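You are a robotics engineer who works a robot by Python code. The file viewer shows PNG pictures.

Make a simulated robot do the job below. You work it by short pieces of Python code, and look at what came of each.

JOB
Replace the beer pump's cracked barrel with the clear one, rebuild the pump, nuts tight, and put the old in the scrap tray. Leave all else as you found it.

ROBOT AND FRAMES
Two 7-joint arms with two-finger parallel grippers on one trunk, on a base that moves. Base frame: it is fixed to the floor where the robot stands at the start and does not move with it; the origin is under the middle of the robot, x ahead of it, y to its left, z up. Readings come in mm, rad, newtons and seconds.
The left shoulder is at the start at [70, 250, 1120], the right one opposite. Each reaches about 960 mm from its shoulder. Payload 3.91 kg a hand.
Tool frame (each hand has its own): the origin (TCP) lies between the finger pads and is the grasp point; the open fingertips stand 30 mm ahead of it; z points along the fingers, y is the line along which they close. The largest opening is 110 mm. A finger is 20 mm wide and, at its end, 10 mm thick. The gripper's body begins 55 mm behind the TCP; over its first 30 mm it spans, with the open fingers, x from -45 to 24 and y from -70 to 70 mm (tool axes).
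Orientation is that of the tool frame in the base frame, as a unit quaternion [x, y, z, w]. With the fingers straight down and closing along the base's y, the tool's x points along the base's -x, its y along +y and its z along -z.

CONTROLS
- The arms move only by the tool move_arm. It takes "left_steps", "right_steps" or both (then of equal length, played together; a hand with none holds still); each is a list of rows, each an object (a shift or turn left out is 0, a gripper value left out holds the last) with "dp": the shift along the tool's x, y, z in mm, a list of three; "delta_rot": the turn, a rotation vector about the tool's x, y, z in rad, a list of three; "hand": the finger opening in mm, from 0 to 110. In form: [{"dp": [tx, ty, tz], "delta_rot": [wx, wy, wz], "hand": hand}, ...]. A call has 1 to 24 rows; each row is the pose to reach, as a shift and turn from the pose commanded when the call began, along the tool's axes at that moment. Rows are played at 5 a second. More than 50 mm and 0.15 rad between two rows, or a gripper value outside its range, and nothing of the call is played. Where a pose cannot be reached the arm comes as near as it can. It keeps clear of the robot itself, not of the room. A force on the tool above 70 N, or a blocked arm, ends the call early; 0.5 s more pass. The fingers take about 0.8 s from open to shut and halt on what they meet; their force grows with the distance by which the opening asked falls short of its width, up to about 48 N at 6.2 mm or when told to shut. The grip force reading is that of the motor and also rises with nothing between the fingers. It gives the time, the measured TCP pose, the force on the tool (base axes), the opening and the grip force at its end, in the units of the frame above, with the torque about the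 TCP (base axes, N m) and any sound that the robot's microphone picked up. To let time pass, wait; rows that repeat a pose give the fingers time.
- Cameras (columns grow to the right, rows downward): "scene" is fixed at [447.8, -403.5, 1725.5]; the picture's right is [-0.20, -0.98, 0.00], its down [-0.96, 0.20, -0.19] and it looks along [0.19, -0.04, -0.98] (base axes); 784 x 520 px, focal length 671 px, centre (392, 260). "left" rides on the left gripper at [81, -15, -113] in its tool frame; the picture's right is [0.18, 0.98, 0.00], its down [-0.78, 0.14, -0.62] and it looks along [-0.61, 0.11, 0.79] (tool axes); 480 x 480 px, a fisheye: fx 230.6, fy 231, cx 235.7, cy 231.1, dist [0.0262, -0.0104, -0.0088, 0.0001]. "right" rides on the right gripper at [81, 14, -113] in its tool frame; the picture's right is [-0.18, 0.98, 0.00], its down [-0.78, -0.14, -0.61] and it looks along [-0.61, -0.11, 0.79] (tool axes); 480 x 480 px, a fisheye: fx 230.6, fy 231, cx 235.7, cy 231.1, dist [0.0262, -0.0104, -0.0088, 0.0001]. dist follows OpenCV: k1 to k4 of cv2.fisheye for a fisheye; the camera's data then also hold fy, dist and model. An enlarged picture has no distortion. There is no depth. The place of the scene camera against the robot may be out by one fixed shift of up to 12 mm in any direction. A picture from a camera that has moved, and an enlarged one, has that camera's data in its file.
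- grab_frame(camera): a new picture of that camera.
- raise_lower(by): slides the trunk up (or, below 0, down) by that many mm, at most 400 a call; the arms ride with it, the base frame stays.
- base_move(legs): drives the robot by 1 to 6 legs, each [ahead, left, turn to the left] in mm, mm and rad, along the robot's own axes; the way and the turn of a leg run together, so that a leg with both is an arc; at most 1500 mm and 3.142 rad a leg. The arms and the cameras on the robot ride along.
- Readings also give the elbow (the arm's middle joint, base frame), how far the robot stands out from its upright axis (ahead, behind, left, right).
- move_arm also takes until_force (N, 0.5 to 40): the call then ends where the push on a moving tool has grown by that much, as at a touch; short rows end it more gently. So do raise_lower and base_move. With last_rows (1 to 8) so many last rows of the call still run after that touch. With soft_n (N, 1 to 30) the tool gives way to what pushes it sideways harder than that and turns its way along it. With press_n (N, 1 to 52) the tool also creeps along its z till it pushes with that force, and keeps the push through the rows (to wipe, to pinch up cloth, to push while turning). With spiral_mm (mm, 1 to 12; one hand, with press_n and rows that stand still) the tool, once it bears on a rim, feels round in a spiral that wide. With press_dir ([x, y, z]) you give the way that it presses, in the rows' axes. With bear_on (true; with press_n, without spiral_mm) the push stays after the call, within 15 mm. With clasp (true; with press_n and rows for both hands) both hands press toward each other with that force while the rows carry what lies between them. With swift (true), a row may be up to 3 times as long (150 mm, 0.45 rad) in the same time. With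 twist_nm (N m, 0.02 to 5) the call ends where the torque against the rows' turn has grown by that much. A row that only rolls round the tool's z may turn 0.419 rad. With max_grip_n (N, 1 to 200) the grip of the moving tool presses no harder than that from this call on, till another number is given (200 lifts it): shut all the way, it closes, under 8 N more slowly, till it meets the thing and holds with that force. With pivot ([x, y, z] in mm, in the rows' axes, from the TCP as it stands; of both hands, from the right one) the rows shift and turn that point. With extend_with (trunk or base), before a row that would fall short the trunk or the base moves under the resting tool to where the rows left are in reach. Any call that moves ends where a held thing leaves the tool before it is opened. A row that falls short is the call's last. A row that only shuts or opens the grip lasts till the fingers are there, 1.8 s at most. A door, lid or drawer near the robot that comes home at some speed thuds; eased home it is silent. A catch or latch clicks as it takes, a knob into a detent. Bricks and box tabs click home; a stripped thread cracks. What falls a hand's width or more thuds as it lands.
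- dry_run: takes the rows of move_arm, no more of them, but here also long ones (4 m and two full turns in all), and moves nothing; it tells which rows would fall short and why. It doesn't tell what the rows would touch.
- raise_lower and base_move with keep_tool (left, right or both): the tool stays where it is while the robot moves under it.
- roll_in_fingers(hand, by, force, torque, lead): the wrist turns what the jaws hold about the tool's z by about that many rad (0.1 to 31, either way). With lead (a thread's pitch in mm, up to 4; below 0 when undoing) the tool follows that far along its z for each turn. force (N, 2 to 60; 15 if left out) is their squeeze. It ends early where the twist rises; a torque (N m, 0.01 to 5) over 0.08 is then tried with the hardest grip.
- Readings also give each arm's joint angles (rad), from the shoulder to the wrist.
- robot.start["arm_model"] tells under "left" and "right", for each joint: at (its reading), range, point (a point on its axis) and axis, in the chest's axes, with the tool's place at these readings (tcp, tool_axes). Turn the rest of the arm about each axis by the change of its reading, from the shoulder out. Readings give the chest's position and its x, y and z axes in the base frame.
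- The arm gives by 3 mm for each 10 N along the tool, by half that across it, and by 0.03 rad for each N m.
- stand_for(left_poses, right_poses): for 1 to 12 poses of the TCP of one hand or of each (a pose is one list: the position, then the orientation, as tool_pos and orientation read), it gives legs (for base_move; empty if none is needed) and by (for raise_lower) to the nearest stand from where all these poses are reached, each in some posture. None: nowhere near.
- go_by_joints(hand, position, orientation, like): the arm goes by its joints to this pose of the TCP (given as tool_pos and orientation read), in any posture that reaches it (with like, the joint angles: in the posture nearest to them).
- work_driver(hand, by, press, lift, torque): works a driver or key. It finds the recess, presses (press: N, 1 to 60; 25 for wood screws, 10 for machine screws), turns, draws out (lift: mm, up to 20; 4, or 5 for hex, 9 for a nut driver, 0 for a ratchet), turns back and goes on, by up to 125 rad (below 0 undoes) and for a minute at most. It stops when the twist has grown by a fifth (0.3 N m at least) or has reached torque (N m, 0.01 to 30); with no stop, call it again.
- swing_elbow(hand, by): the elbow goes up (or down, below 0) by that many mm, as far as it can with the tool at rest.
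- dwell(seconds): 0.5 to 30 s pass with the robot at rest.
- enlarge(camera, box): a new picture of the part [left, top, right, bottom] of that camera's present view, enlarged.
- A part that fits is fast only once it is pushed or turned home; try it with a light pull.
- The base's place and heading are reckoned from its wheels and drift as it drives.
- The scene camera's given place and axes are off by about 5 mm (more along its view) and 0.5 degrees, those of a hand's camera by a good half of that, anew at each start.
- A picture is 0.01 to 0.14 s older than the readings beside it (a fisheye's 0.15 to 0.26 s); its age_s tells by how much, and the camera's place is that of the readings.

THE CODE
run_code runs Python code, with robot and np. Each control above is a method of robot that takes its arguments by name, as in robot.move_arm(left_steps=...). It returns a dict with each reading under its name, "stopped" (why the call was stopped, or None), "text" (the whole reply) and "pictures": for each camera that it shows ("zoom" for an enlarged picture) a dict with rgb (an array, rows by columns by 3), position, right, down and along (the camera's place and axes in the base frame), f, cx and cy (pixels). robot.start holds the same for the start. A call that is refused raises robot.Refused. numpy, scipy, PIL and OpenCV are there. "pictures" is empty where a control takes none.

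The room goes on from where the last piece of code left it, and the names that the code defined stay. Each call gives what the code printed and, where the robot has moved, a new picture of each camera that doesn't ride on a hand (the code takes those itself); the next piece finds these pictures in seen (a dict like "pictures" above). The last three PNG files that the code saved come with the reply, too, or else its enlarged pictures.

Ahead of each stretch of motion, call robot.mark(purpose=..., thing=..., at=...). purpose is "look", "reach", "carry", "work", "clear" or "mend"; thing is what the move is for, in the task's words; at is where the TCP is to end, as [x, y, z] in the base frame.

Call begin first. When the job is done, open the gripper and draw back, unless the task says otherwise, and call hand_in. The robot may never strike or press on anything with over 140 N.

Request:
begin()

```text
The code runs in /workdir/runs/start0.
clock: 0.0
left_tool_pos: [492.2, -96.4, 1055.5]
left_orientation: [0.0, 1.0, 0.0, -0.002]
left_ft_force: [-0.3, -0.2, -1.2]
left_torque: [-0.02, -0.02, 0.0]
left_grip_width: 110.0
left_grip_force: 0.1
left_joint angles: [1.67, 0.091, -1.349, 1.635, -1.457, 1.792, -1.573]
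left_elbow: [467.7, 266.2, 1163.3]
right_tool_pos: [404.8, -481.1, 1090.5]
right_orientation: [0.0, 1.0, 0.0, 0.001]
right_ft_force: [-0.4, 0.3, 0.1]
right_torque: [-0.01, 0.0, 0.02]
right_grip_width: 110.1
right_grip_force: 0.1
right_joint angles: [0.204, 1.908, 0.035, 2.054, 1.976, -1.627, 0.464]
right_elbow: [59.5, -628.8, 1250.3]
trunk travel left (down, up): [-555.0, 385.0]
robot x, y, heading: [-0.5, -1.8, -0.002]
stands out: [546.0, 290.0, 327.0, 712.0]
chest position: [4.5, -2.0, 1119.8]
chest axes: [[1.0, 0.0, -0.0031], [0.0, 1.0, 0.002], [0.0031, -0.002, 1.0]]
at 0 s; pictures: scene
```

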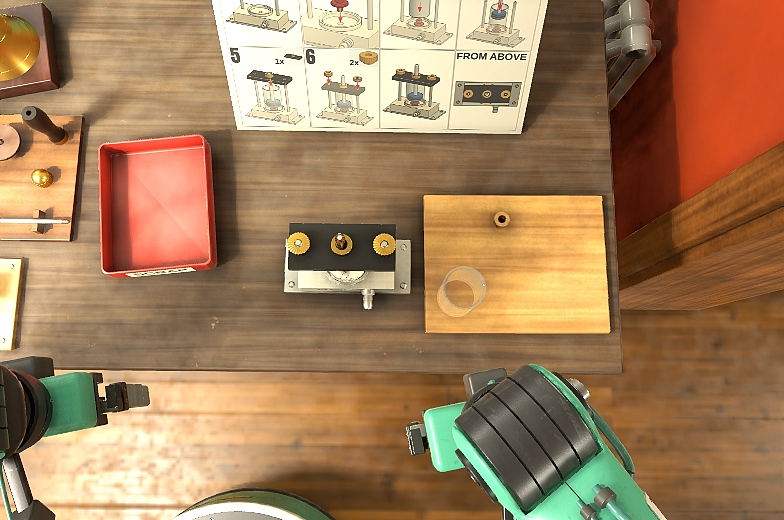

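```python
from PIL import Image
import json
def save(p,name,scale=1):
    im=Image.fromarray(np.asarray(p['rgb']).astype(np.uint8))
    if scale!=1: im=im.resize((int(im.width*scale),int(im.height*scale)),Image.LANCZOS)
    im.save(name)
print({k:v for k,v in robot.start.items() if k not in('pictures','text')})
z=robot.enlarge(camera='scene',box=[200,0,560,140]); save(z['pictures']['zoom'],'a.png'); print(z['text'])
z=robot.enlarge(camera='scene',box=[270,200,430,320]); save(z['pictures']['zoom'],'b.png')
z=robot.enlarge(camera='scene',box=[410,180,630,340]); save(z['pictures']['zoom'],'c.png')
print({k:v for k,v in z['pictures']['zoom'].items() if k!='rgb'})
```

```text
{'stopped': None, 'clock': 0.0, 'left_tool_pos': [492.2, -96.4, 1055.5], 'left_orientation': [0.0, 1.0, 0.0, -0.002], 'left_ft_force': [-0.3, -0.2, -1.2], 'left_torque': [-0.02, -0.02, 0.0], 'left_grip_width': 110.0, 'left_grip_force': 0.1, 'left_joint angles': [1.67, 0.091, -1.349, 1.635, -1.457, 1.792, -1.573], 'left_elbow': [467.7, 266.2, 1163.3], 'right_tool_pos': [404.8, -481.1, 1090.5], 'right_orientation': [0.0, 1.0, 0.0, 0.001], 'right_ft_force': [-0.4, 0.3, 0.1], 'right_torque': [-0.01, 0.0, 0.02], 'right_grip_width': 110.1, 'right_grip_force': 0.1, 'right_joint angles': [0.204, 1.908, 0.035, 2.054, 1.976, -1.627, 0.464], 'right_elbow': [59.5, -628.8, 1250.3], 'trunk travel left (down, up)': [-555.0, 385.0], 'robot x, y, heading': [-0.5, -1.8, -0.002], 'stands out': [546.0, 290.0, 327.0, 712.0], 'chest position': [4.5, -2.0, 1119.8], 'chest axes': [[1.0, 0.0, -0.0031], [0.0, 1.0, 0.002], [0.0031, -0.002, 1.0]], 'arm_model': {'left': {'at': [1.66993, 0.09041, -1.34931, 1.6359, -1.45683, 1.79193, -1.57254], 'range': [[-1.15192, 2.96706], [-0.40143, 2.56563], [-2.56563, 2.56563], [0.03491, 2.51327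], [-2.86234, 2.86234], [-2.00713, 2.00713], [-3.00197, 3.00197]], 'point': [[66.5, 176.7, 0.2], [66.5, 252.3, 0.0], [185.4, 263.1, 12.2], [464.1, 269.0, 45.2], [484.0, 154.1, 73.9], [484.2, -91.2, 129.8], [484.5, -91.3, 74.8]], 'axis': [[0.0, -1.0, 0.002], [-0.1021, 0.002, 0.9948], [-0.9907, -0.0905, -0.1015], [0.1193, -0.2207, -0.968], [-0.0006, 0.975, -0.2223], [1.0, 0.0018, 0.0053], [-0.0053, 0.0031, 1.0]], 'slides': [False, False, False, False, False, False, False], 'tcp': [485.2, -91.8, -60.2], 'tool_axes': [[-1.0, -0.0001, -0.0053], [-0.0001, 1.0, -0.0031], [0.0053, -0.0031, -1.0]]}, 'right': {'at': [0.20438, 1.9073, 0.03491, 2.05338, 1.97554, -1.62734, 0.46478], 'range': [[-1.15192, 2.96706], [-0.40143, 2.56563], [-2.56563, 2.56563], [0.03491, 2.51327], [-2.86234, 2.86234], [-2.00713, 2.00713], [-3.00197, 3.00197]], 'point': [[66.5, -172.1, 0.9], [66.5, -247.7, 1.0], [58.3, -360.9, 40.0], [58.7, -624.8, 135.8], [172.1, -588.3, 150.9], [396.5, -475.5, 166.0], [396.8, -475.7, 111.0]], 'axis': [[0.0, -1.0, 0.002], [-0.9785, -0.0004, -0.206], [-0.068, -0.9432, 0.3251], [-0.2285, 0.3319, 0.9152], [0.8918, 0.4484, 0.06], [0.4489, -0.8936, 0.0058], [0.0057, -0.0036, -1.0]], 'slides': [False, False, False, False, False, False, False], 'tcp': [397.6, -476.2, -24.0], 'tool_axes': [[-1.0, -0.0008, -0.0057], [-0.0008, 1.0, -0.0036], [0.0057, -0.0036, -1.0]]}}}
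2.18 times; it has an f, cx and cy of its own
{'position': array([ 447.8, -403.5, 1725.5]), 'right': array([-0.2003, -0.9797,  0.    ]), 'down': array([-0.9615,  0.1965, -0.1922]), 'along': array([ 0.1883, -0.0385, -0.9813]), 'f': 2181.7, 'cx': -24.0, 'cy': 260.0, 'age_s': 0.075}
at 0 s; pictures: a.png, b.png, c.png
```

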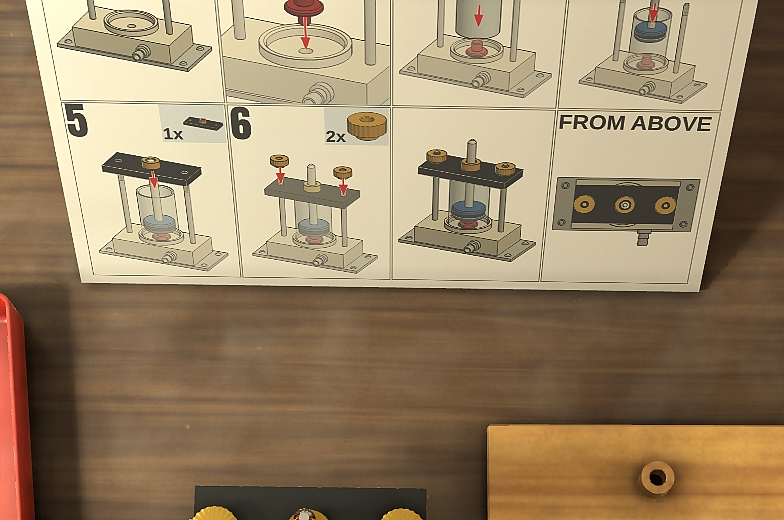

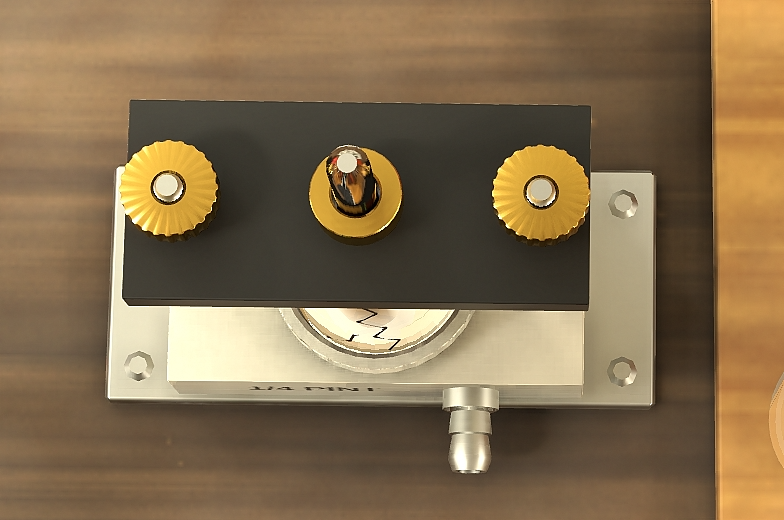

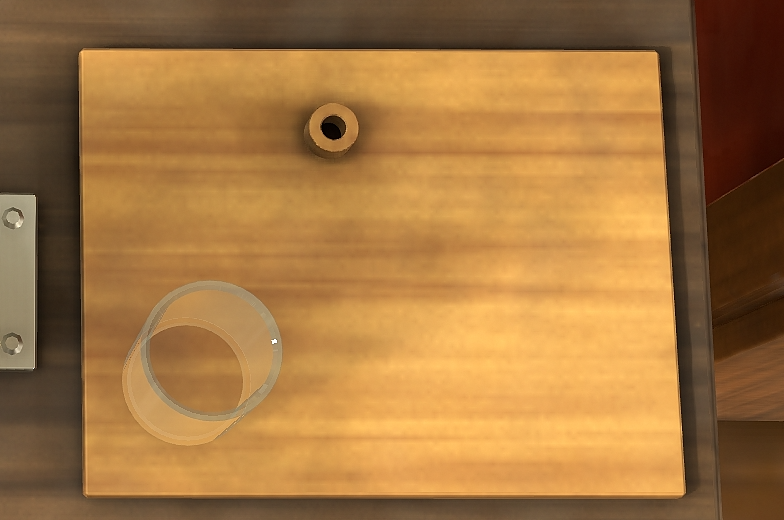

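```python
L0=robot.grab_frame(camera='left')['pictures']['left']; save(L0,'a.png',2)
R0=robot.grab_frame(camera='right')['pictures']['right']; save(R0,'b.png',2)
S0=robot.grab_frame(camera='scene')['pictures']['scene']; save(S0,'c.png',2)
for p in (L0,R0): print({k:v for k,v in p.items() if k!='rgb'})
```

```text
{'position': array([ 413.1, -111.3, 1167.7]), 'right': array([-1.784e-01,  9.840e-01,  7.000e-04]), 'down': array([0.7761, 0.1403, 0.6149]), 'along': array([ 0.6049,  0.1103, -0.7886]), 'f': 230.6, 'cx': 235.7, 'cy': 231.1, 'fy': 231.0, 'dist': array([ 0.0262, -0.0104, -0.0088,  0.0001]), 'model': 'fisheye', 'age_s': 0.205}
{'position': array([ 324.8, -464.8, 1205. ]), 'right': array([0.1769, 0.9842, 0.    ]), 'down': array([ 0.7753, -0.1394,  0.616 ]), 'along': array([ 0.6062, -0.1089, -0.7878]), 'f': 230.6, 'cx': 235.7, 'cy': 231.1, 'fy': 231.0, 'dist': array([ 0.0262, -0.0104, -0.0088,  0.0001]), 'model': 'fisheye', 'age_s': 0.167}
at 0 s; pictures: a.png, b.png, c.png
```

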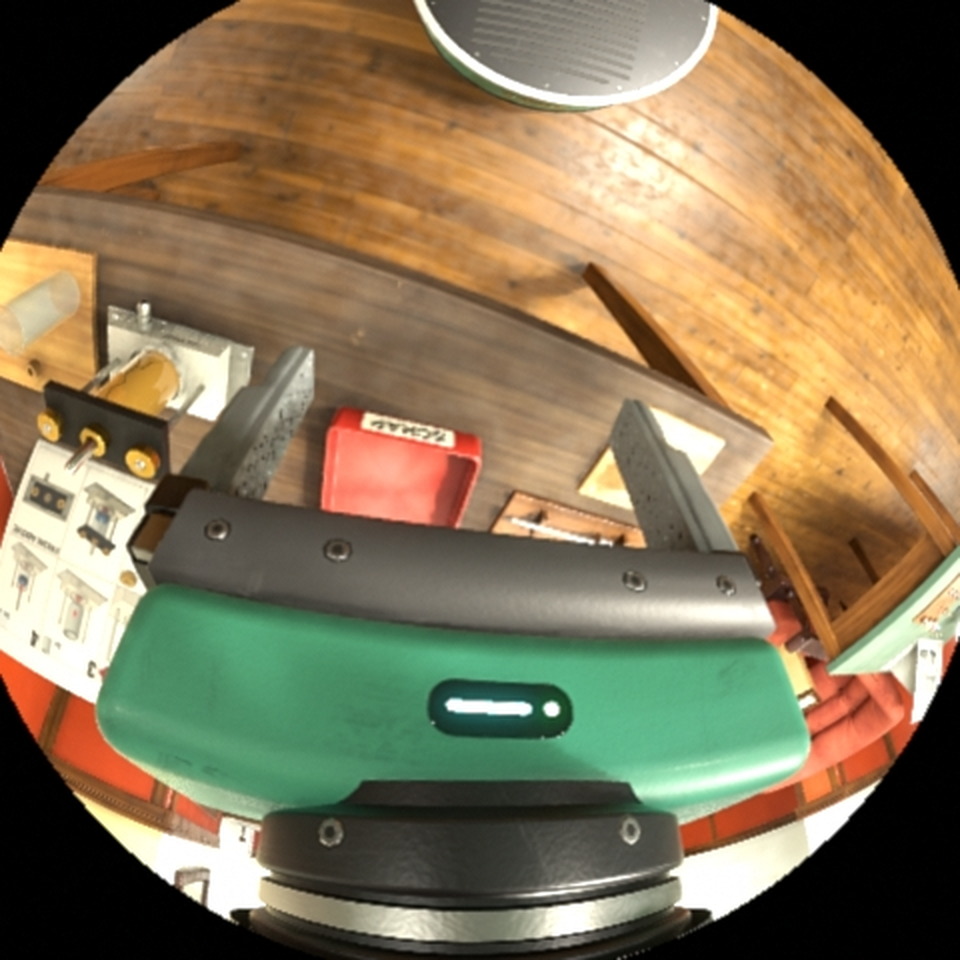

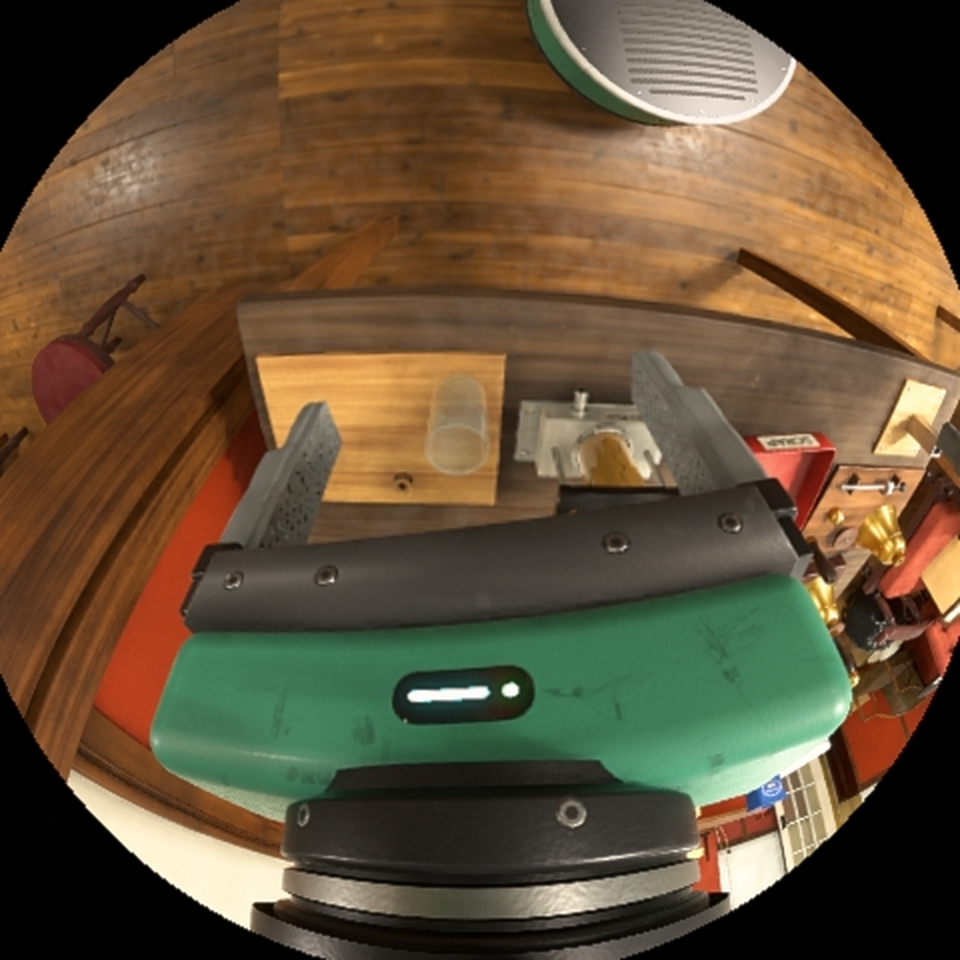

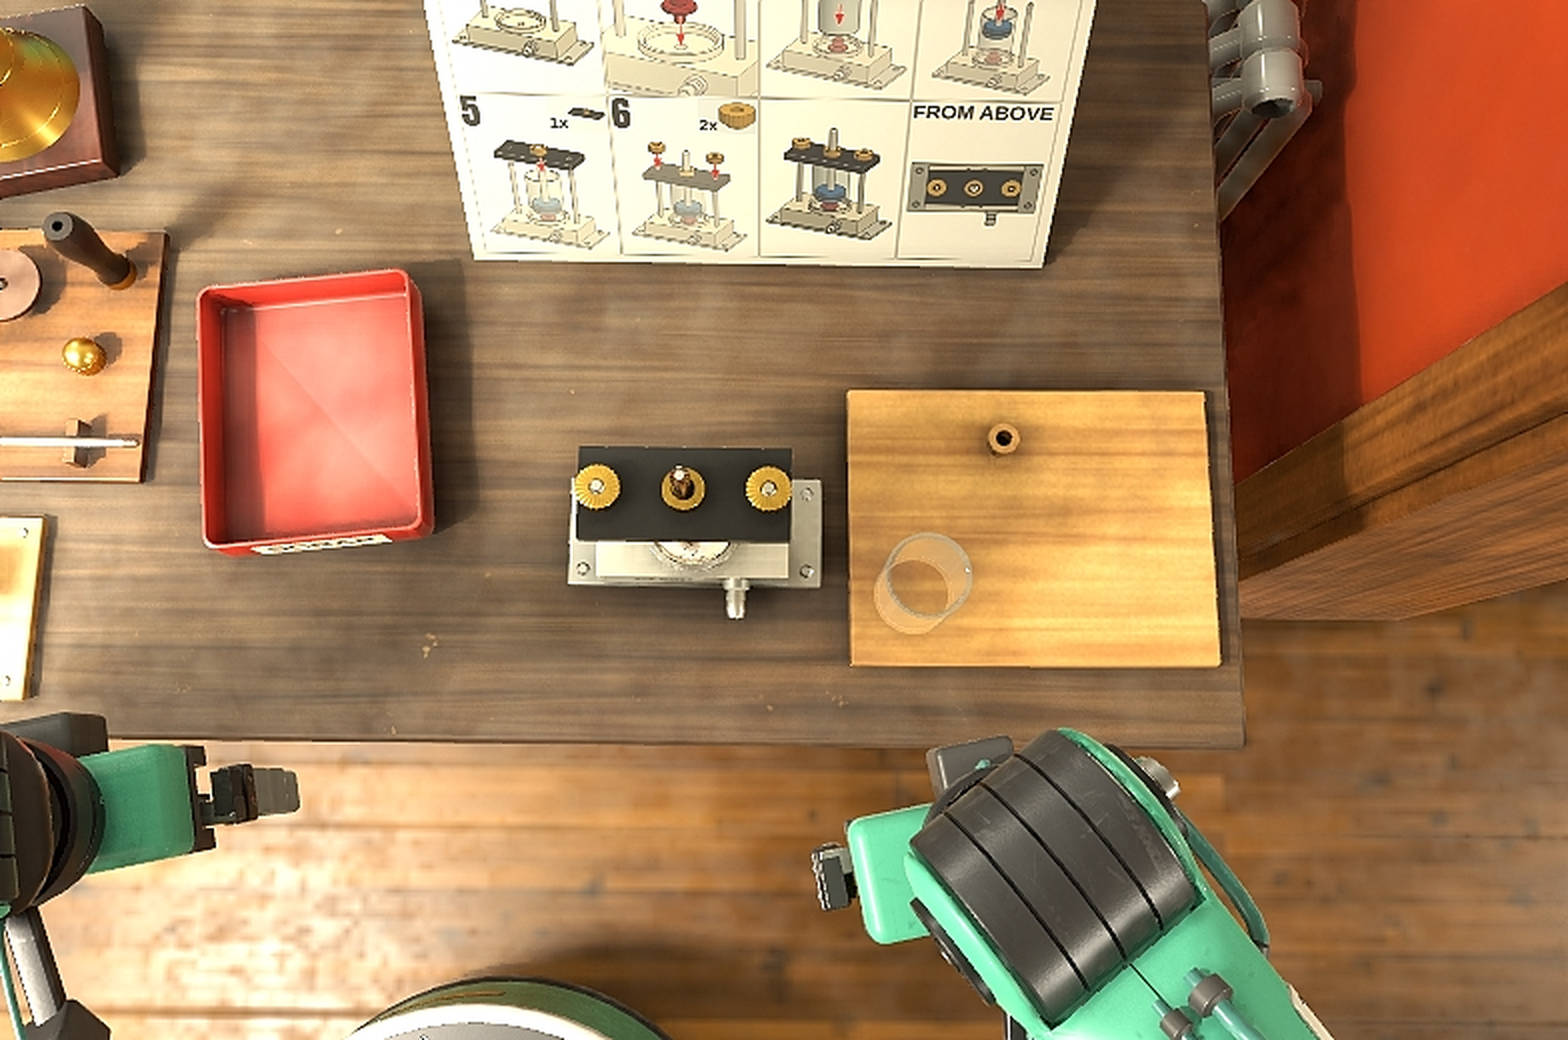

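```python
def zoom(cam,box,name,rot=False):
    p=robot.enlarge(camera=cam,box=box)['pictures']['zoom']
    im=Image.fromarray(np.asarray(p['rgb']).astype(np.uint8))
    if rot: im=im.rotate(180)
    im.save(name); return p
ZL1=zoom('left',[0,130,140,270],'a.png')
ZL2=zoom('left',[0,220,130,350],'b.png',True)
ZR1=zoom('right',[190,160,340,280],'c.png')
for p in (ZL1,ZR1): print({k:(v if k!='rgb' else v.shape) for k,v in p.items()})
```

```text
{'position': array([ 413.1, -111.3, 1167.7]), 'right': array([-1.784e-01,  9.840e-01,  7.000e-04]), 'down': array([0.7761, 0.1403, 0.6149]), 'along': array([ 0.6049,  0.1103, -0.7886]), 'f': 338.2, 'cx': 629.1, 'cy': 328.7, 'age_s': 0.205, 'rgb': (480, 480, 3)}
{'position': array([ 324.8, -464.8, 1205. ]), 'right': array([0.1769, 0.9842, 0.    ]), 'down': array([ 0.7753, -0.1394,  0.616 ]), 'along': array([ 0.6062, -0.1089, -0.7878]), 'f': 679.4, 'cx': 140.2, 'cy': 277.4, 'age_s': 0.167, 'rgb': (480, 480, 3)}
at 0 s; pictures: a.png, b.png, c.png
```

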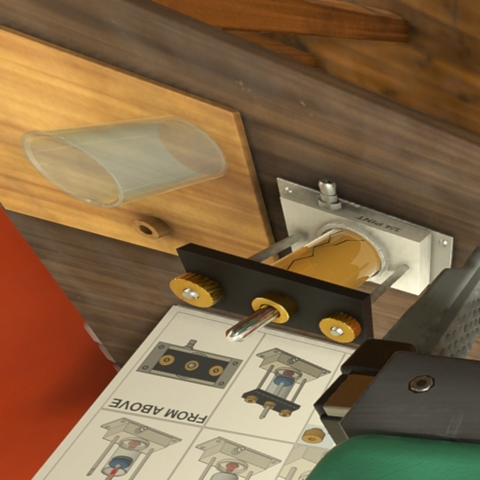

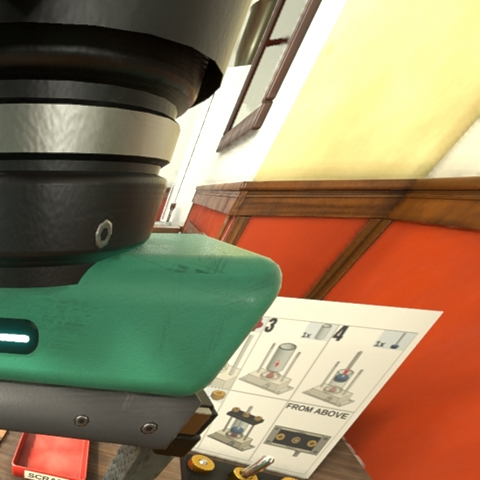

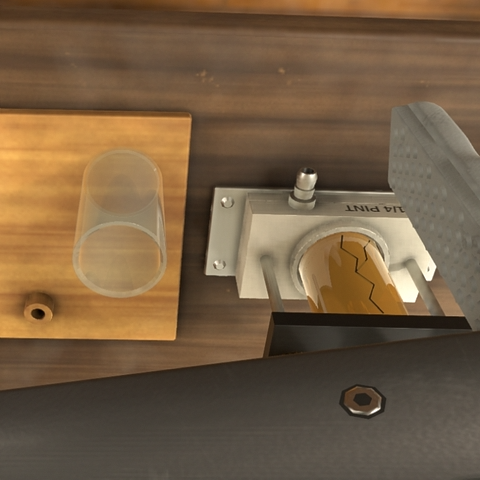

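```python
zoom('scene',[215,0,385,60],'a.png')
zoom('scene',[375,0,545,60],'b.png')
zoom('scene',[290,45,460,135],'c.png')
```

```text
at 0 s; pictures: a.png, b.png, c.png
```

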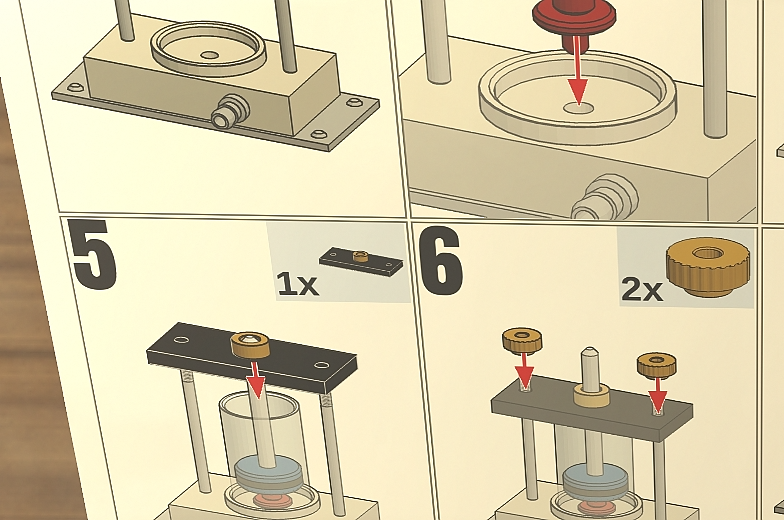

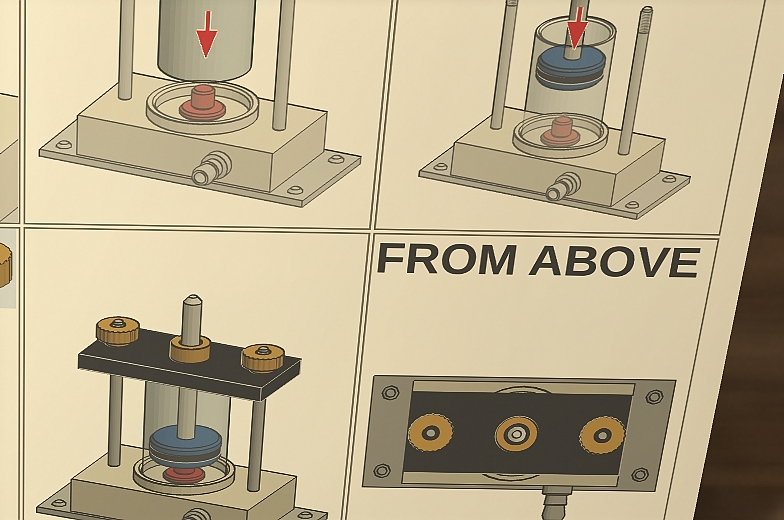

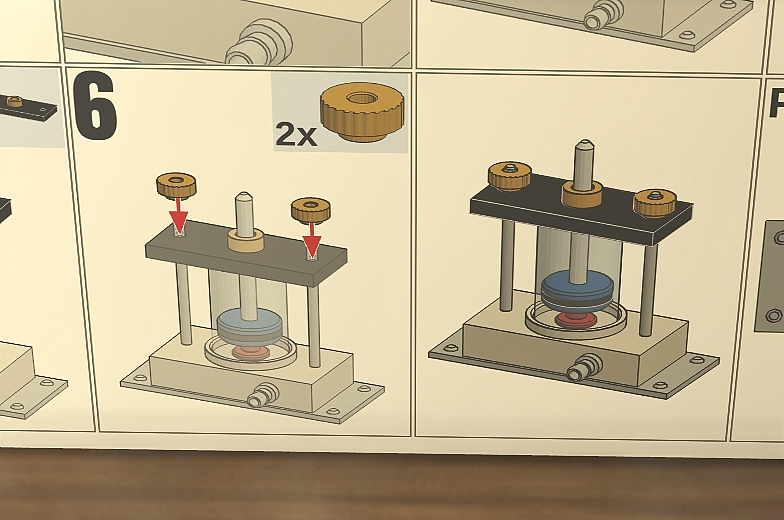

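```python
zoom('left',[0,262,65,327],'a.png',True)
zoom('left',[30,150,130,250],'b.png',True)
zoom('scene',[225,45,385,135],'c.png')
```

```text
at 0 s; pictures: a.png, b.png, c.png
```

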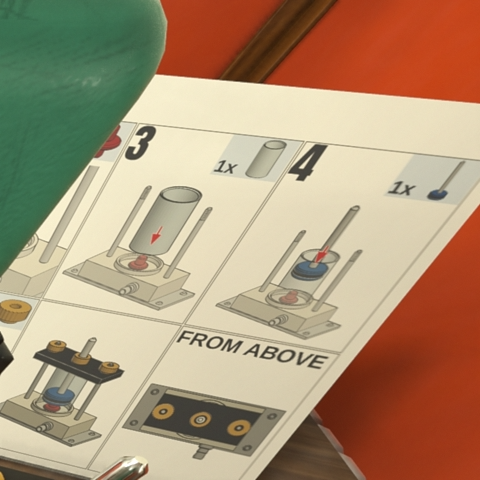

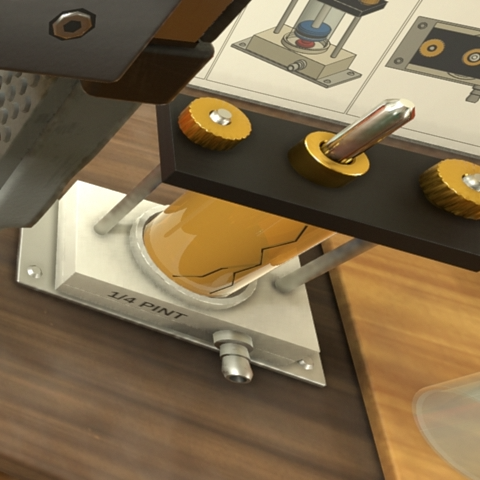

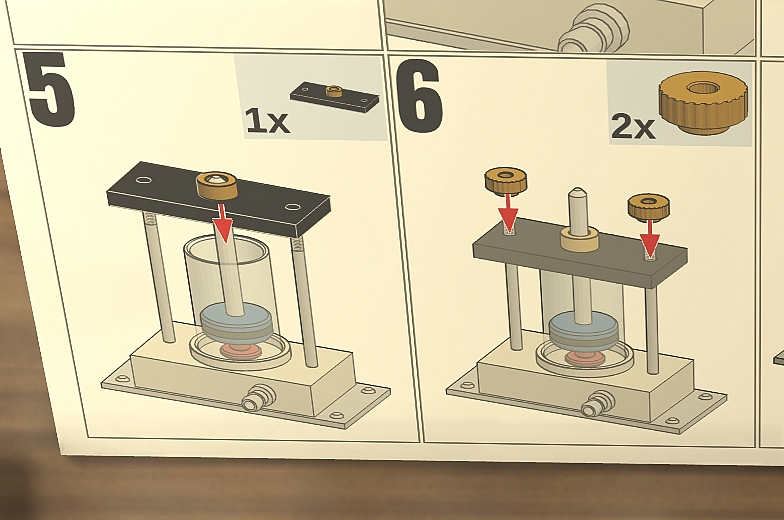

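```python
import cv2
from scipy.spatial.transform import Rotation as Rot, Slerp
from PIL import ImageDraw
np.set_printoptions(precision=2,suppress=True)
def ray(p,u,v):
    if p.get('model')=='fisheye':
        K=np.array([[p['f'],0,p['cx']],[0,p['fy'],p['cy']],[0,0,1.]])
        x,y=cv2.fisheye.undistortPoints(np.array([[[u,v]]],float),K,np.array(p['dist'],float))[0,0]
    else:
        x=(u-p['cx'])/p['f']; y=(v-p['cy'])/p['f']
    d=x*np.array(p['right'])+y*np.array(p['down'])+np.array(p['along'])
    return np.array(p['position'],float),d/np.linalg.norm(d)
def proj(p,X):
    X=np.atleast_2d(np.array(X,float))-p['position']
    c=np.stack([X@p['right'],X@p['down'],X@p['along']],1)
    if p.get('model')=='fisheye':
        K=np.array([[p['f'],0,p['cx']],[0,p['fy'],p['cy']],[0,0,1.]])
        return cv2.fisheye.projectPoints(c[None],np.zeros(3),np.zeros(3),K,np.array(p['dist'],float))[0][0]
    return np.stack([p['cx']+p['f']*c[:,0]/c[:,2],p['cy']+p['f']*c[:,1]/c[:,2]],1)
def tri(*obs):
    A=np.zeros((3,3));b=np.zeros(3);rs=[]
    for p,u,v in obs:
        o,d=ray(p,u,v);M=np.eye(3)-np.outer(d,d);A+=M;b+=M@o;rs.append((o,M))
    X=np.linalg.solve(A,b)
    return X,[round(float(np.linalg.norm(M@(X-o))),2) for o,M in rs]
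def onz(p,u,v,z):
    o,d=ray(p,u,v);return o+d*(z-o[2])/d[2]
SP=zoom('scene',[270,200,430,320],'x.jpg'); SB=zoom('scene',[410,180,630,340],'x.jpg')
ZL3=zoom('left',[30,150,130,250],'x.jpg')
print('studL',tri((SP,167,185),(ZL1,339,329)))
print('studR',tri((SP,541,190),(ZL1,189,293)))
print('rod',tri((SP,346,161),(ZL1,231,335)))
print('screw FR',tri((SP,622,371),(ZL1,289,189),(ZR1,226,202)))
print('screw FL',tri((SP,138,365),(ZL1,444,242)))
print('screw BR',tri((SP,623,203),(ZR1,218,265)))
print('holder',tri((SB,333,127),(ZL1,146,229),(ZR1,38,313)))
print('board FL',tri((SB,84,495),(ZL1,238,110),(ZR1,191,114)))
print('board BL',tri((SB,80,50),(ZR1,176,340)))
print('handcams only screwFR',tri((ZL1,289,189),(ZR1,226,202)),'holder',tri((ZL1,146,229),(ZR1,38,313)),'boardFL',tri((ZL1,238,110),(ZR1,191,114)))
print('newbarrel top',tri((SB,211,351),(ZL1,73,168),(ZR1,120,259)),tri((ZL1,73,168),(ZR1,120,259)))
print('newbarrel bot',tri((SB,187,381),(ZL1,193,148),(ZR1,123,181)))
```

```text
studL (array([ 641.49, -328.98,  932.86]), [2.41, 2.41])
studR (array([ 618.5 , -430.21,  937.5 ]), [1.87, 1.87])
rod (array([ 629.66, -380.23,  967.16]), [2.59, 2.59])
screw FR (array([ 584.93, -449.37,  791.65]), [3.21, 4.4, 1.6])
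screw FL (array([ 618.58, -295.94,  788.27]), [3.78, 3.78])
screw BR (array([ 643.02, -460.68,  789.53]), [0.83, 0.83])
holder (array([ 647.78, -602.78,  810.8 ]), [2.05, 2.53, 0.52])
board FL (array([ 514.76, -465.4 ,  792.02]), [2.79, 3.68, 1.0])
board BL (array([ 709.96, -504.04,  795.13]), [0.06, 0.06])
handcams only screwFR (array([ 582.54, -449.54,  793.13]), [2.77, 2.77]) holder (array([ 645.42, -601.65,  812.47]), [1.25, 1.25]) boardFL (array([ 512.81, -465.16,  793.45]), [2.19, 2.19])
newbarrel top (array([ 552.76, -518.35,  888.06]), [2.21, 2.68, 0.77]) (array([ 550.55, -517.16,  889.67]), [1.28, 1.28])
newbarrel bot (array([ 553.71, -518.13,  798.37]), [2.14, 1.89, 0.51])
at 0 s; pictures: 017_zoom.png, 018_zoom.png, 019_zoom.png
```

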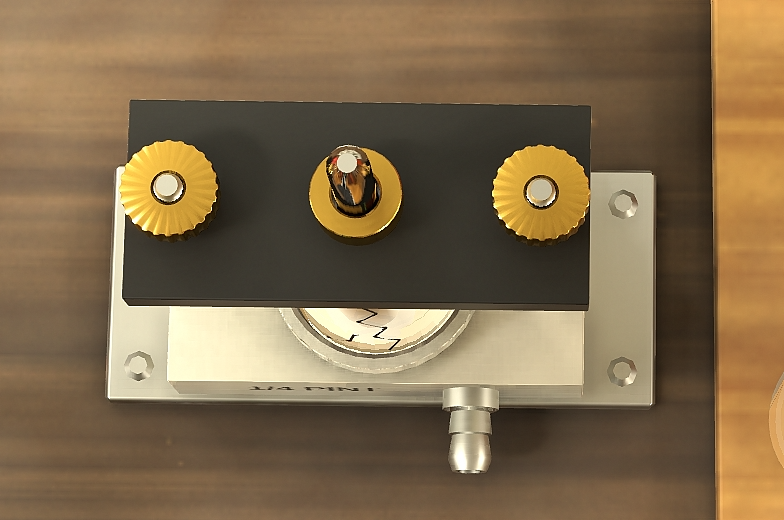

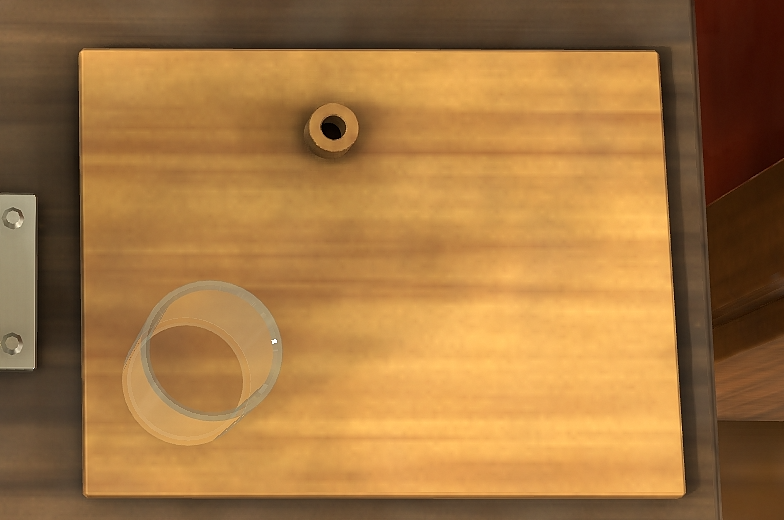

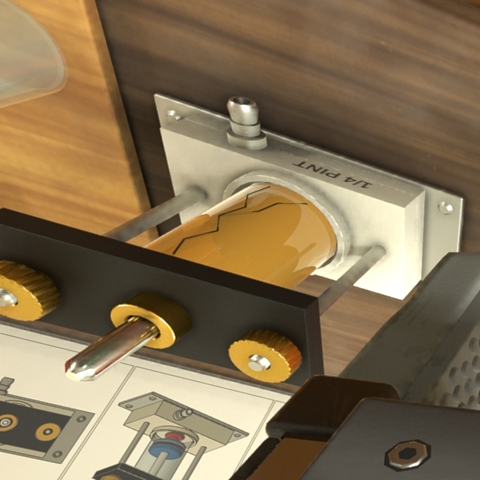

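```python
SF=zoom('scene',[30,340,170,440],'a.png')
ST=zoom('scene',[70,120,250,290],'b.png')
RF=zoom('right',[80,170,200,310],'c.png')
for n,(u,v,z) in dict(plateBL=(130,100,917),plateBR=(590,106,917),plateFL=(123,298,917),plateFR=(589,304,917),nutL1=(120,188,930),nutL2=(218,188,930),gl1=(309,191,927),gl2=(403,191,927),sL=(167,185,935),sR=(541,190,935)).items(): print(n,onz(SP,u,v,z))
print('sheet',onz(S0,237,130,785),onz(S0,522,134,785))
print('frame foot',onz(S0,690,310,0),'table corner',onz(S0,622,373,785))
print('board',[onz(SB,u,v,795) for u,v in((84,495),(80,50),(658,51),(685,495))])
print('barrel',onz(SB,140,351,888),onz(SB,283,351,888))
```

```text
plateBL [ 674.14 -320.02  917.  ]
plateBR [ 646.03 -448.7   917.  ]
plateFL [ 617.74 -308.2   917.  ]
plateFR [ 589.69 -436.84  917.  ]
nutL1 [ 646.04 -314.27  930.  ]
nutL2 [ 640.55 -341.15  930.  ]
gl1 [ 635.3  -365.82  927.  ]
gl2 [ 630.01 -391.7   927.  ]
sL [ 643.02 -327.79  935.  ]
sR [ 620.77 -429.49  935.  ]
sheet [ 866.95 -254.41  785.  ] [ 776.13 -667.28  785.  ]
frame foot [  495.93 -1198.59     0.  ] table corner [ 408.67 -719.97  785.  ]
board [array([ 517.28, -464.63,  795.  ]), array([ 710.  , -504.12,  795.  ]), array([ 658.27, -754.85,  795.  ]), array([ 466.04, -715.26,  795.  ])]
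barrel [ 560.51 -491.5   888.  ] [ 549.39 -545.86  888.  ]
at 0 s; pictures: a.png, b.png, c.png
```

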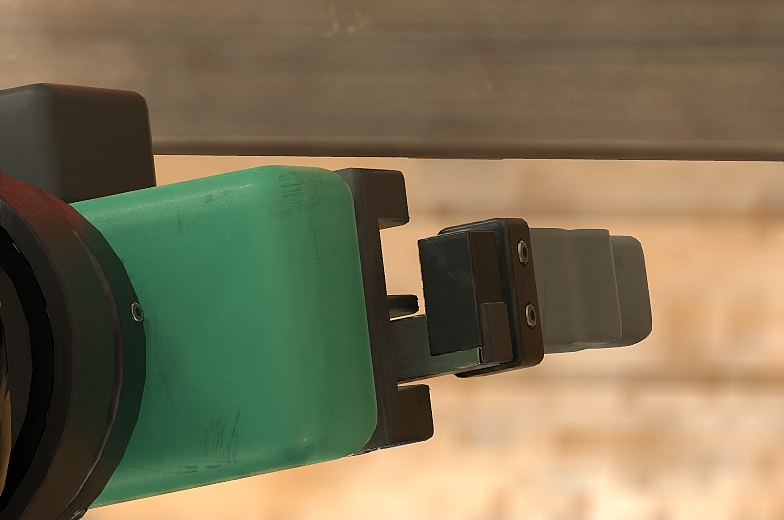

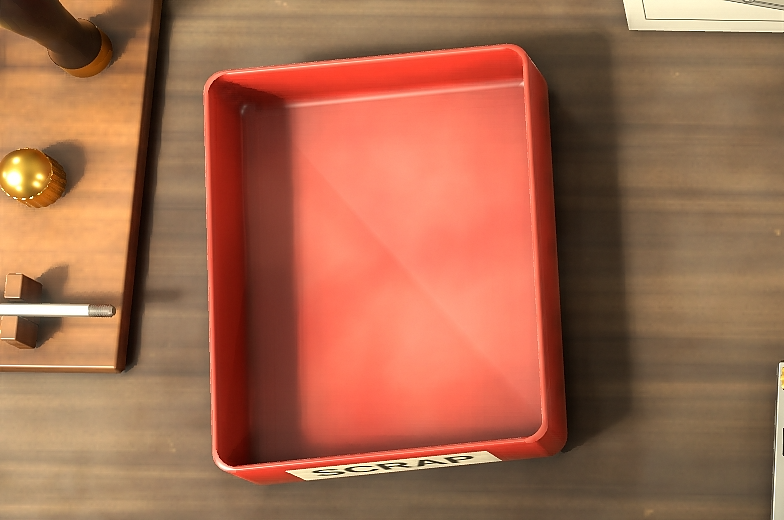

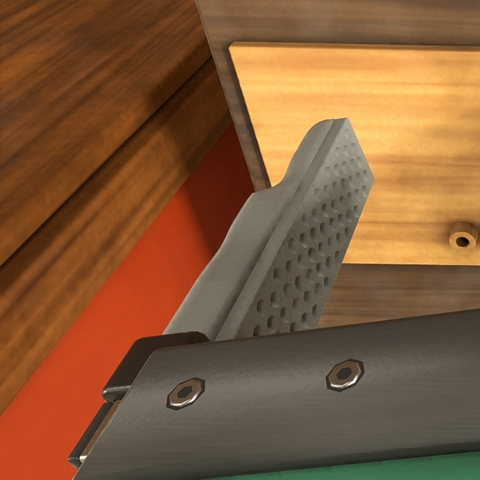

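```python
st=dict(robot.start)
def pose(s=None):
    s=s or st
    return np.array(s['right_tool_pos'],float),Rot.from_quat(s['right_orientation'])
def Rdown(yaw_deg): return Rot.from_euler('z',yaw_deg,degrees=True)*Rot.from_quat([0,1,0,0])
def yaw_of(R):
    y=R.apply([0,1,0]);return np.degrees(np.arctan2(-y[0],y[1]))
def show(r):
    p,R=pose(r)
    print('t',r.get('clock'),'pos',p,'yaw %.1f'%yaw_of(R),'zax',np.round(R.apply([0,0,1])[:2]*1000,0),'F',r['right_ft_force'],'T',r['right_torque'],'w',r['right_grip_width'],'gf',r['right_grip_force'],'stop',r['stopped'])
def upd(r,quiet=False):
    global st
    st=r
    if not quiet: show(r)
    for l in r['text'].split('\n'):
        if any(k in l.lower() for k in('sound','heard','thud','click','crack')): print('  >>',l)
    return r
def rows_for(wps,step=45,rstep=0.14,hand=None,base=None):
    p0,R0_=base or pose()
    rows=[];pp,Rp=p0,R0_;hp=st['right_grip_width']
    for w in wps:
        p=np.array(w[0],float);R=w[1] if w[1] is not None else Rp
        h=w[2] if len(w)>2 else None
        s=w[3] if len(w)>3 else step
        dr=(Rp.inv()*R).as_rotvec()
        n=max(1,int(np.ceil(np.linalg.norm(p-pp)/s)),int(np.ceil(np.linalg.norm(dr)/rstep)))
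        for i in range(1,n+1):
            q=pp+(p-pp)*i/n;Rq=Rp*Rot.from_rotvec(dr*i/n)
            row=dict(dp=[float(a) for a in R0_.inv().apply(q-p0)],delta_rot=[float(a) for a in (R0_.inv()*Rq).as_rotvec()])
            if h is not None: row['hand']=float(h)
            rows.append(row)
        pp,Rp=p,R
    return rows
def go(wps,step=45,rstep=0.14,base=None,quiet=False,**kw):
    rows=rows_for(wps,step,rstep,base=base)
    assert len(rows)<=24,len(rows)
    return upd(robot.move_arm(right_steps=rows,**kw),quiet)
def grip(w,**kw): return upd(robot.move_arm(right_steps=[dict(hand=float(w))],**kw))
def pic(cam='right'): return robot.grab_frame(camera=cam)['pictures'][cam]
p,R=pose()
for u,v in((347,118),(318,123),(283,182),(250,195),(163,332),(135,340)):
    o,d=ray(RF,u,v);o=R.inv().apply(o-p);d=R.inv().apply(d);print(o+d*(10-o[0])/d[0])
print(robot.dry_run(right_steps=rows_for([([560,-435,1045],Rdown(-12),46),([618,-430,1010],Rdown(-12))]))['text'])
```

```text
[ 10.   -49.12  23.72]
[ 10.   -56.57  23.57]
[ 10.   -56.85  -1.12]
[ 10.   -63.18  -4.28]
[ 10.   -63.36 -42.22]
[ 10.   -67.87 -43.25]
every row is in reach
at 0 s; pictures: scene
```

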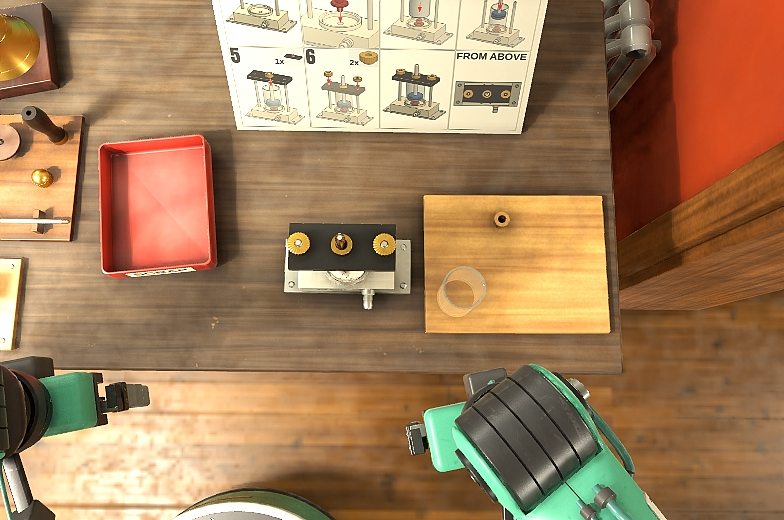

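```python
robot.mark(purpose='reach',thing='right nut',at=[619,-430,950])
r=go([([570,-440,1030],Rdown(-12),44),([618,-430,1005],Rdown(-12),44,30)])
print(r['text'])
H1=pic();save(H1,'a.png',2);H1s=st
c=proj(H1,[630,-390,930])[0];print(c)
H1z=zoom('right',[int(c[0]-80),int(c[1]-80),int(c[0]+80),int(c[1]+80)],'b.png');save(H1z,'b.png',2)
```

```text
t 1.9 pos [ 619.2 -430.  1005.4] yaw -11.9 zax [-8. -1.] F [0.0, 0.2, 0.5] T [-0.01, 0.03, -0.02] w 43.8 gf 0.0 stop None
clock: 1.9
left_tool_pos: [492.7, -95.3, 1055.6]
left_orientation: [0.0, 1.0, 0.0, -0.002]
left_ft_force: [0.4, -0.8, -0.2]
left_torque: [-0.01, 0.03, -0.02]
left_grip_width: 110.0
left_grip_force: 0.1
left_joint angles: [1.672, 0.089, -1.349, 1.637, -1.456, 1.794, -1.571]
left_elbow: [466.1, 265.4, 1164.7]
right_tool_pos: [619.2, -430.0, 1005.4]
right_orientation: [0.104, 0.995, -0.001, -0.004]
right_ft_force: [0.0, 0.2, 0.5]
right_torque: [-0.01, 0.03, -0.02]
right_grip_width: 43.8
right_grip_force: 0.0
right_joint angles: [-0.744, 2.353, 0.475, 1.552, 2.166, -1.211, 0.546]
right_elbow: [276.9, -528.6, 1321.1]
right joints allow a turn about the tool's z of: [2.618, -3.665]
trunk travel left (down, up): [-555.0, 385.0]
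robot x, y, heading: [-0.5, -1.8, -0.002]
stands out: [671.0, 290.0, 327.0, 613.0]
chest position: [6.0, -1.7, 1119.6]
chest axes: [[1.0, -0.0001, -0.0045], [0.0001, 1.0, 0.0016], [0.0045, -0.0016, 1.0]]
[281.17 169.84]
at 2 s; pictures: scene, a.png, b.png
```

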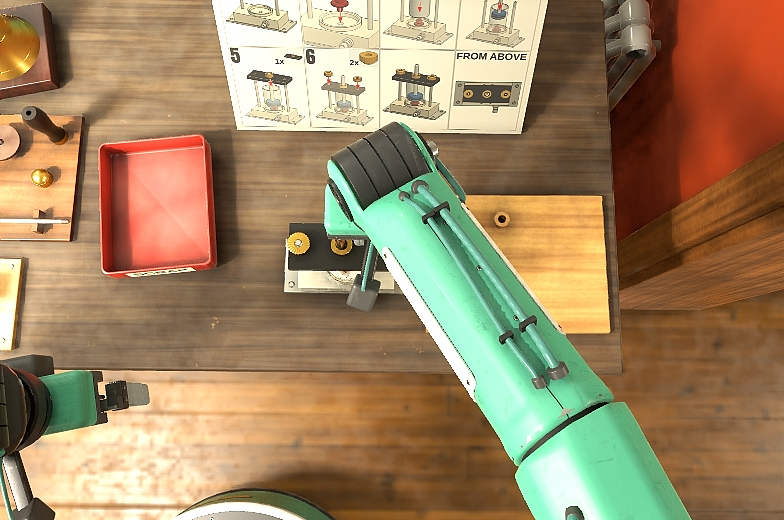

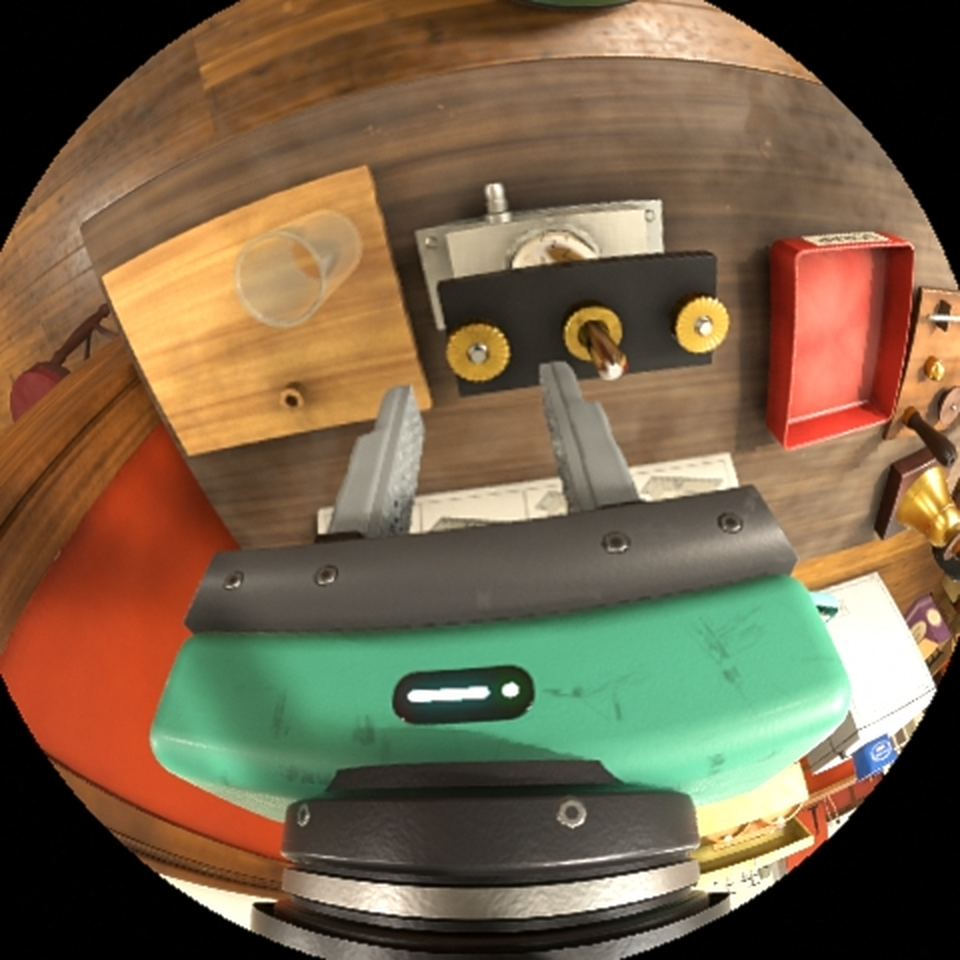

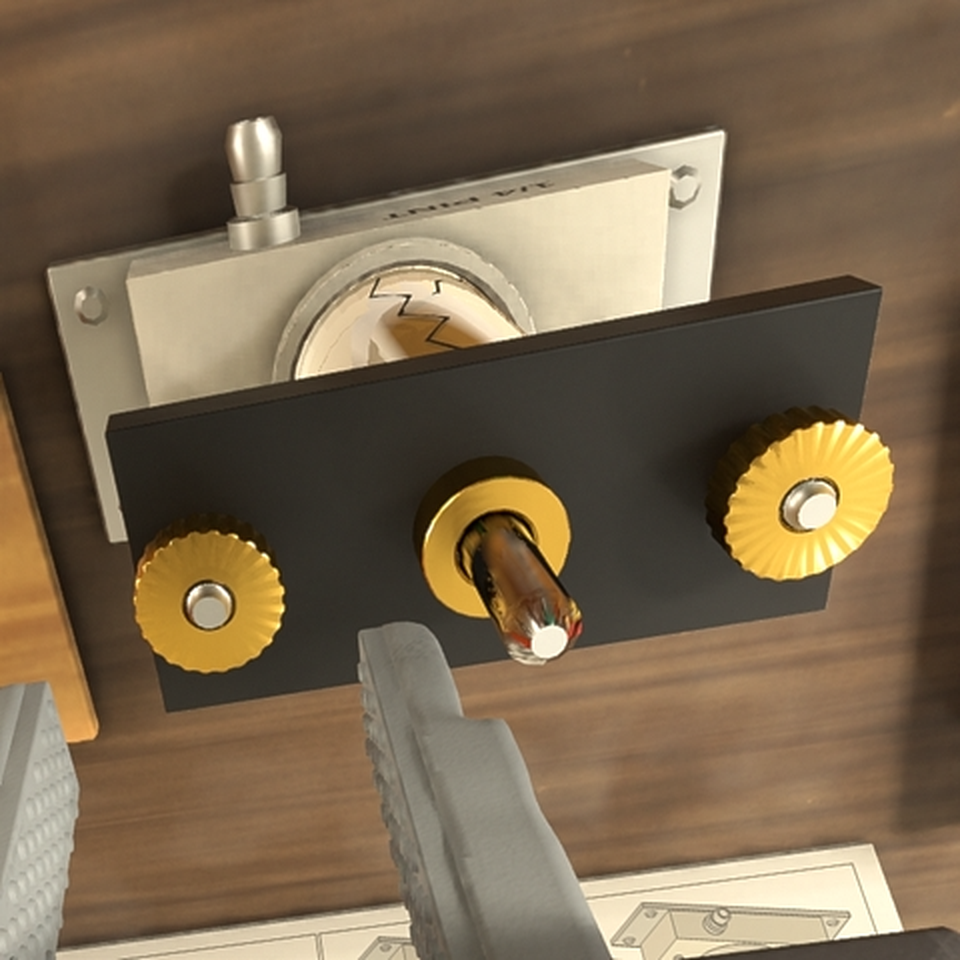

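```python
def zat(cam,X,half,name,scale=2):
    P=pic(cam);c=proj(P,X)[0]
    W,Hh=P['rgb'].shape[1],P['rgb'].shape[0]
    x0=int(np.clip(round(c[0]-half),0,W-2*half));y0=int(np.clip(round(c[1]-half),0,Hh-2*half))
    z=robot.enlarge(camera=cam,box=[x0,y0,x0+2*half,y0+2*half])['pictures']['zoom'];z['cam']=cam;z['st']={k:v for k,v in st.items() if k!='pictures'}
    save(z,name,scale);return z
L1z=zat('left',[625,-400,940],50,'a.png')
p,R=pose()
H1f=zat('right',p+R.apply([0,0,30]),55,'b.png')
H1b=zat('right',[570,-540,830],70,'c.png')
```

```text
at 2 s; pictures: a.png, b.png, c.png
```

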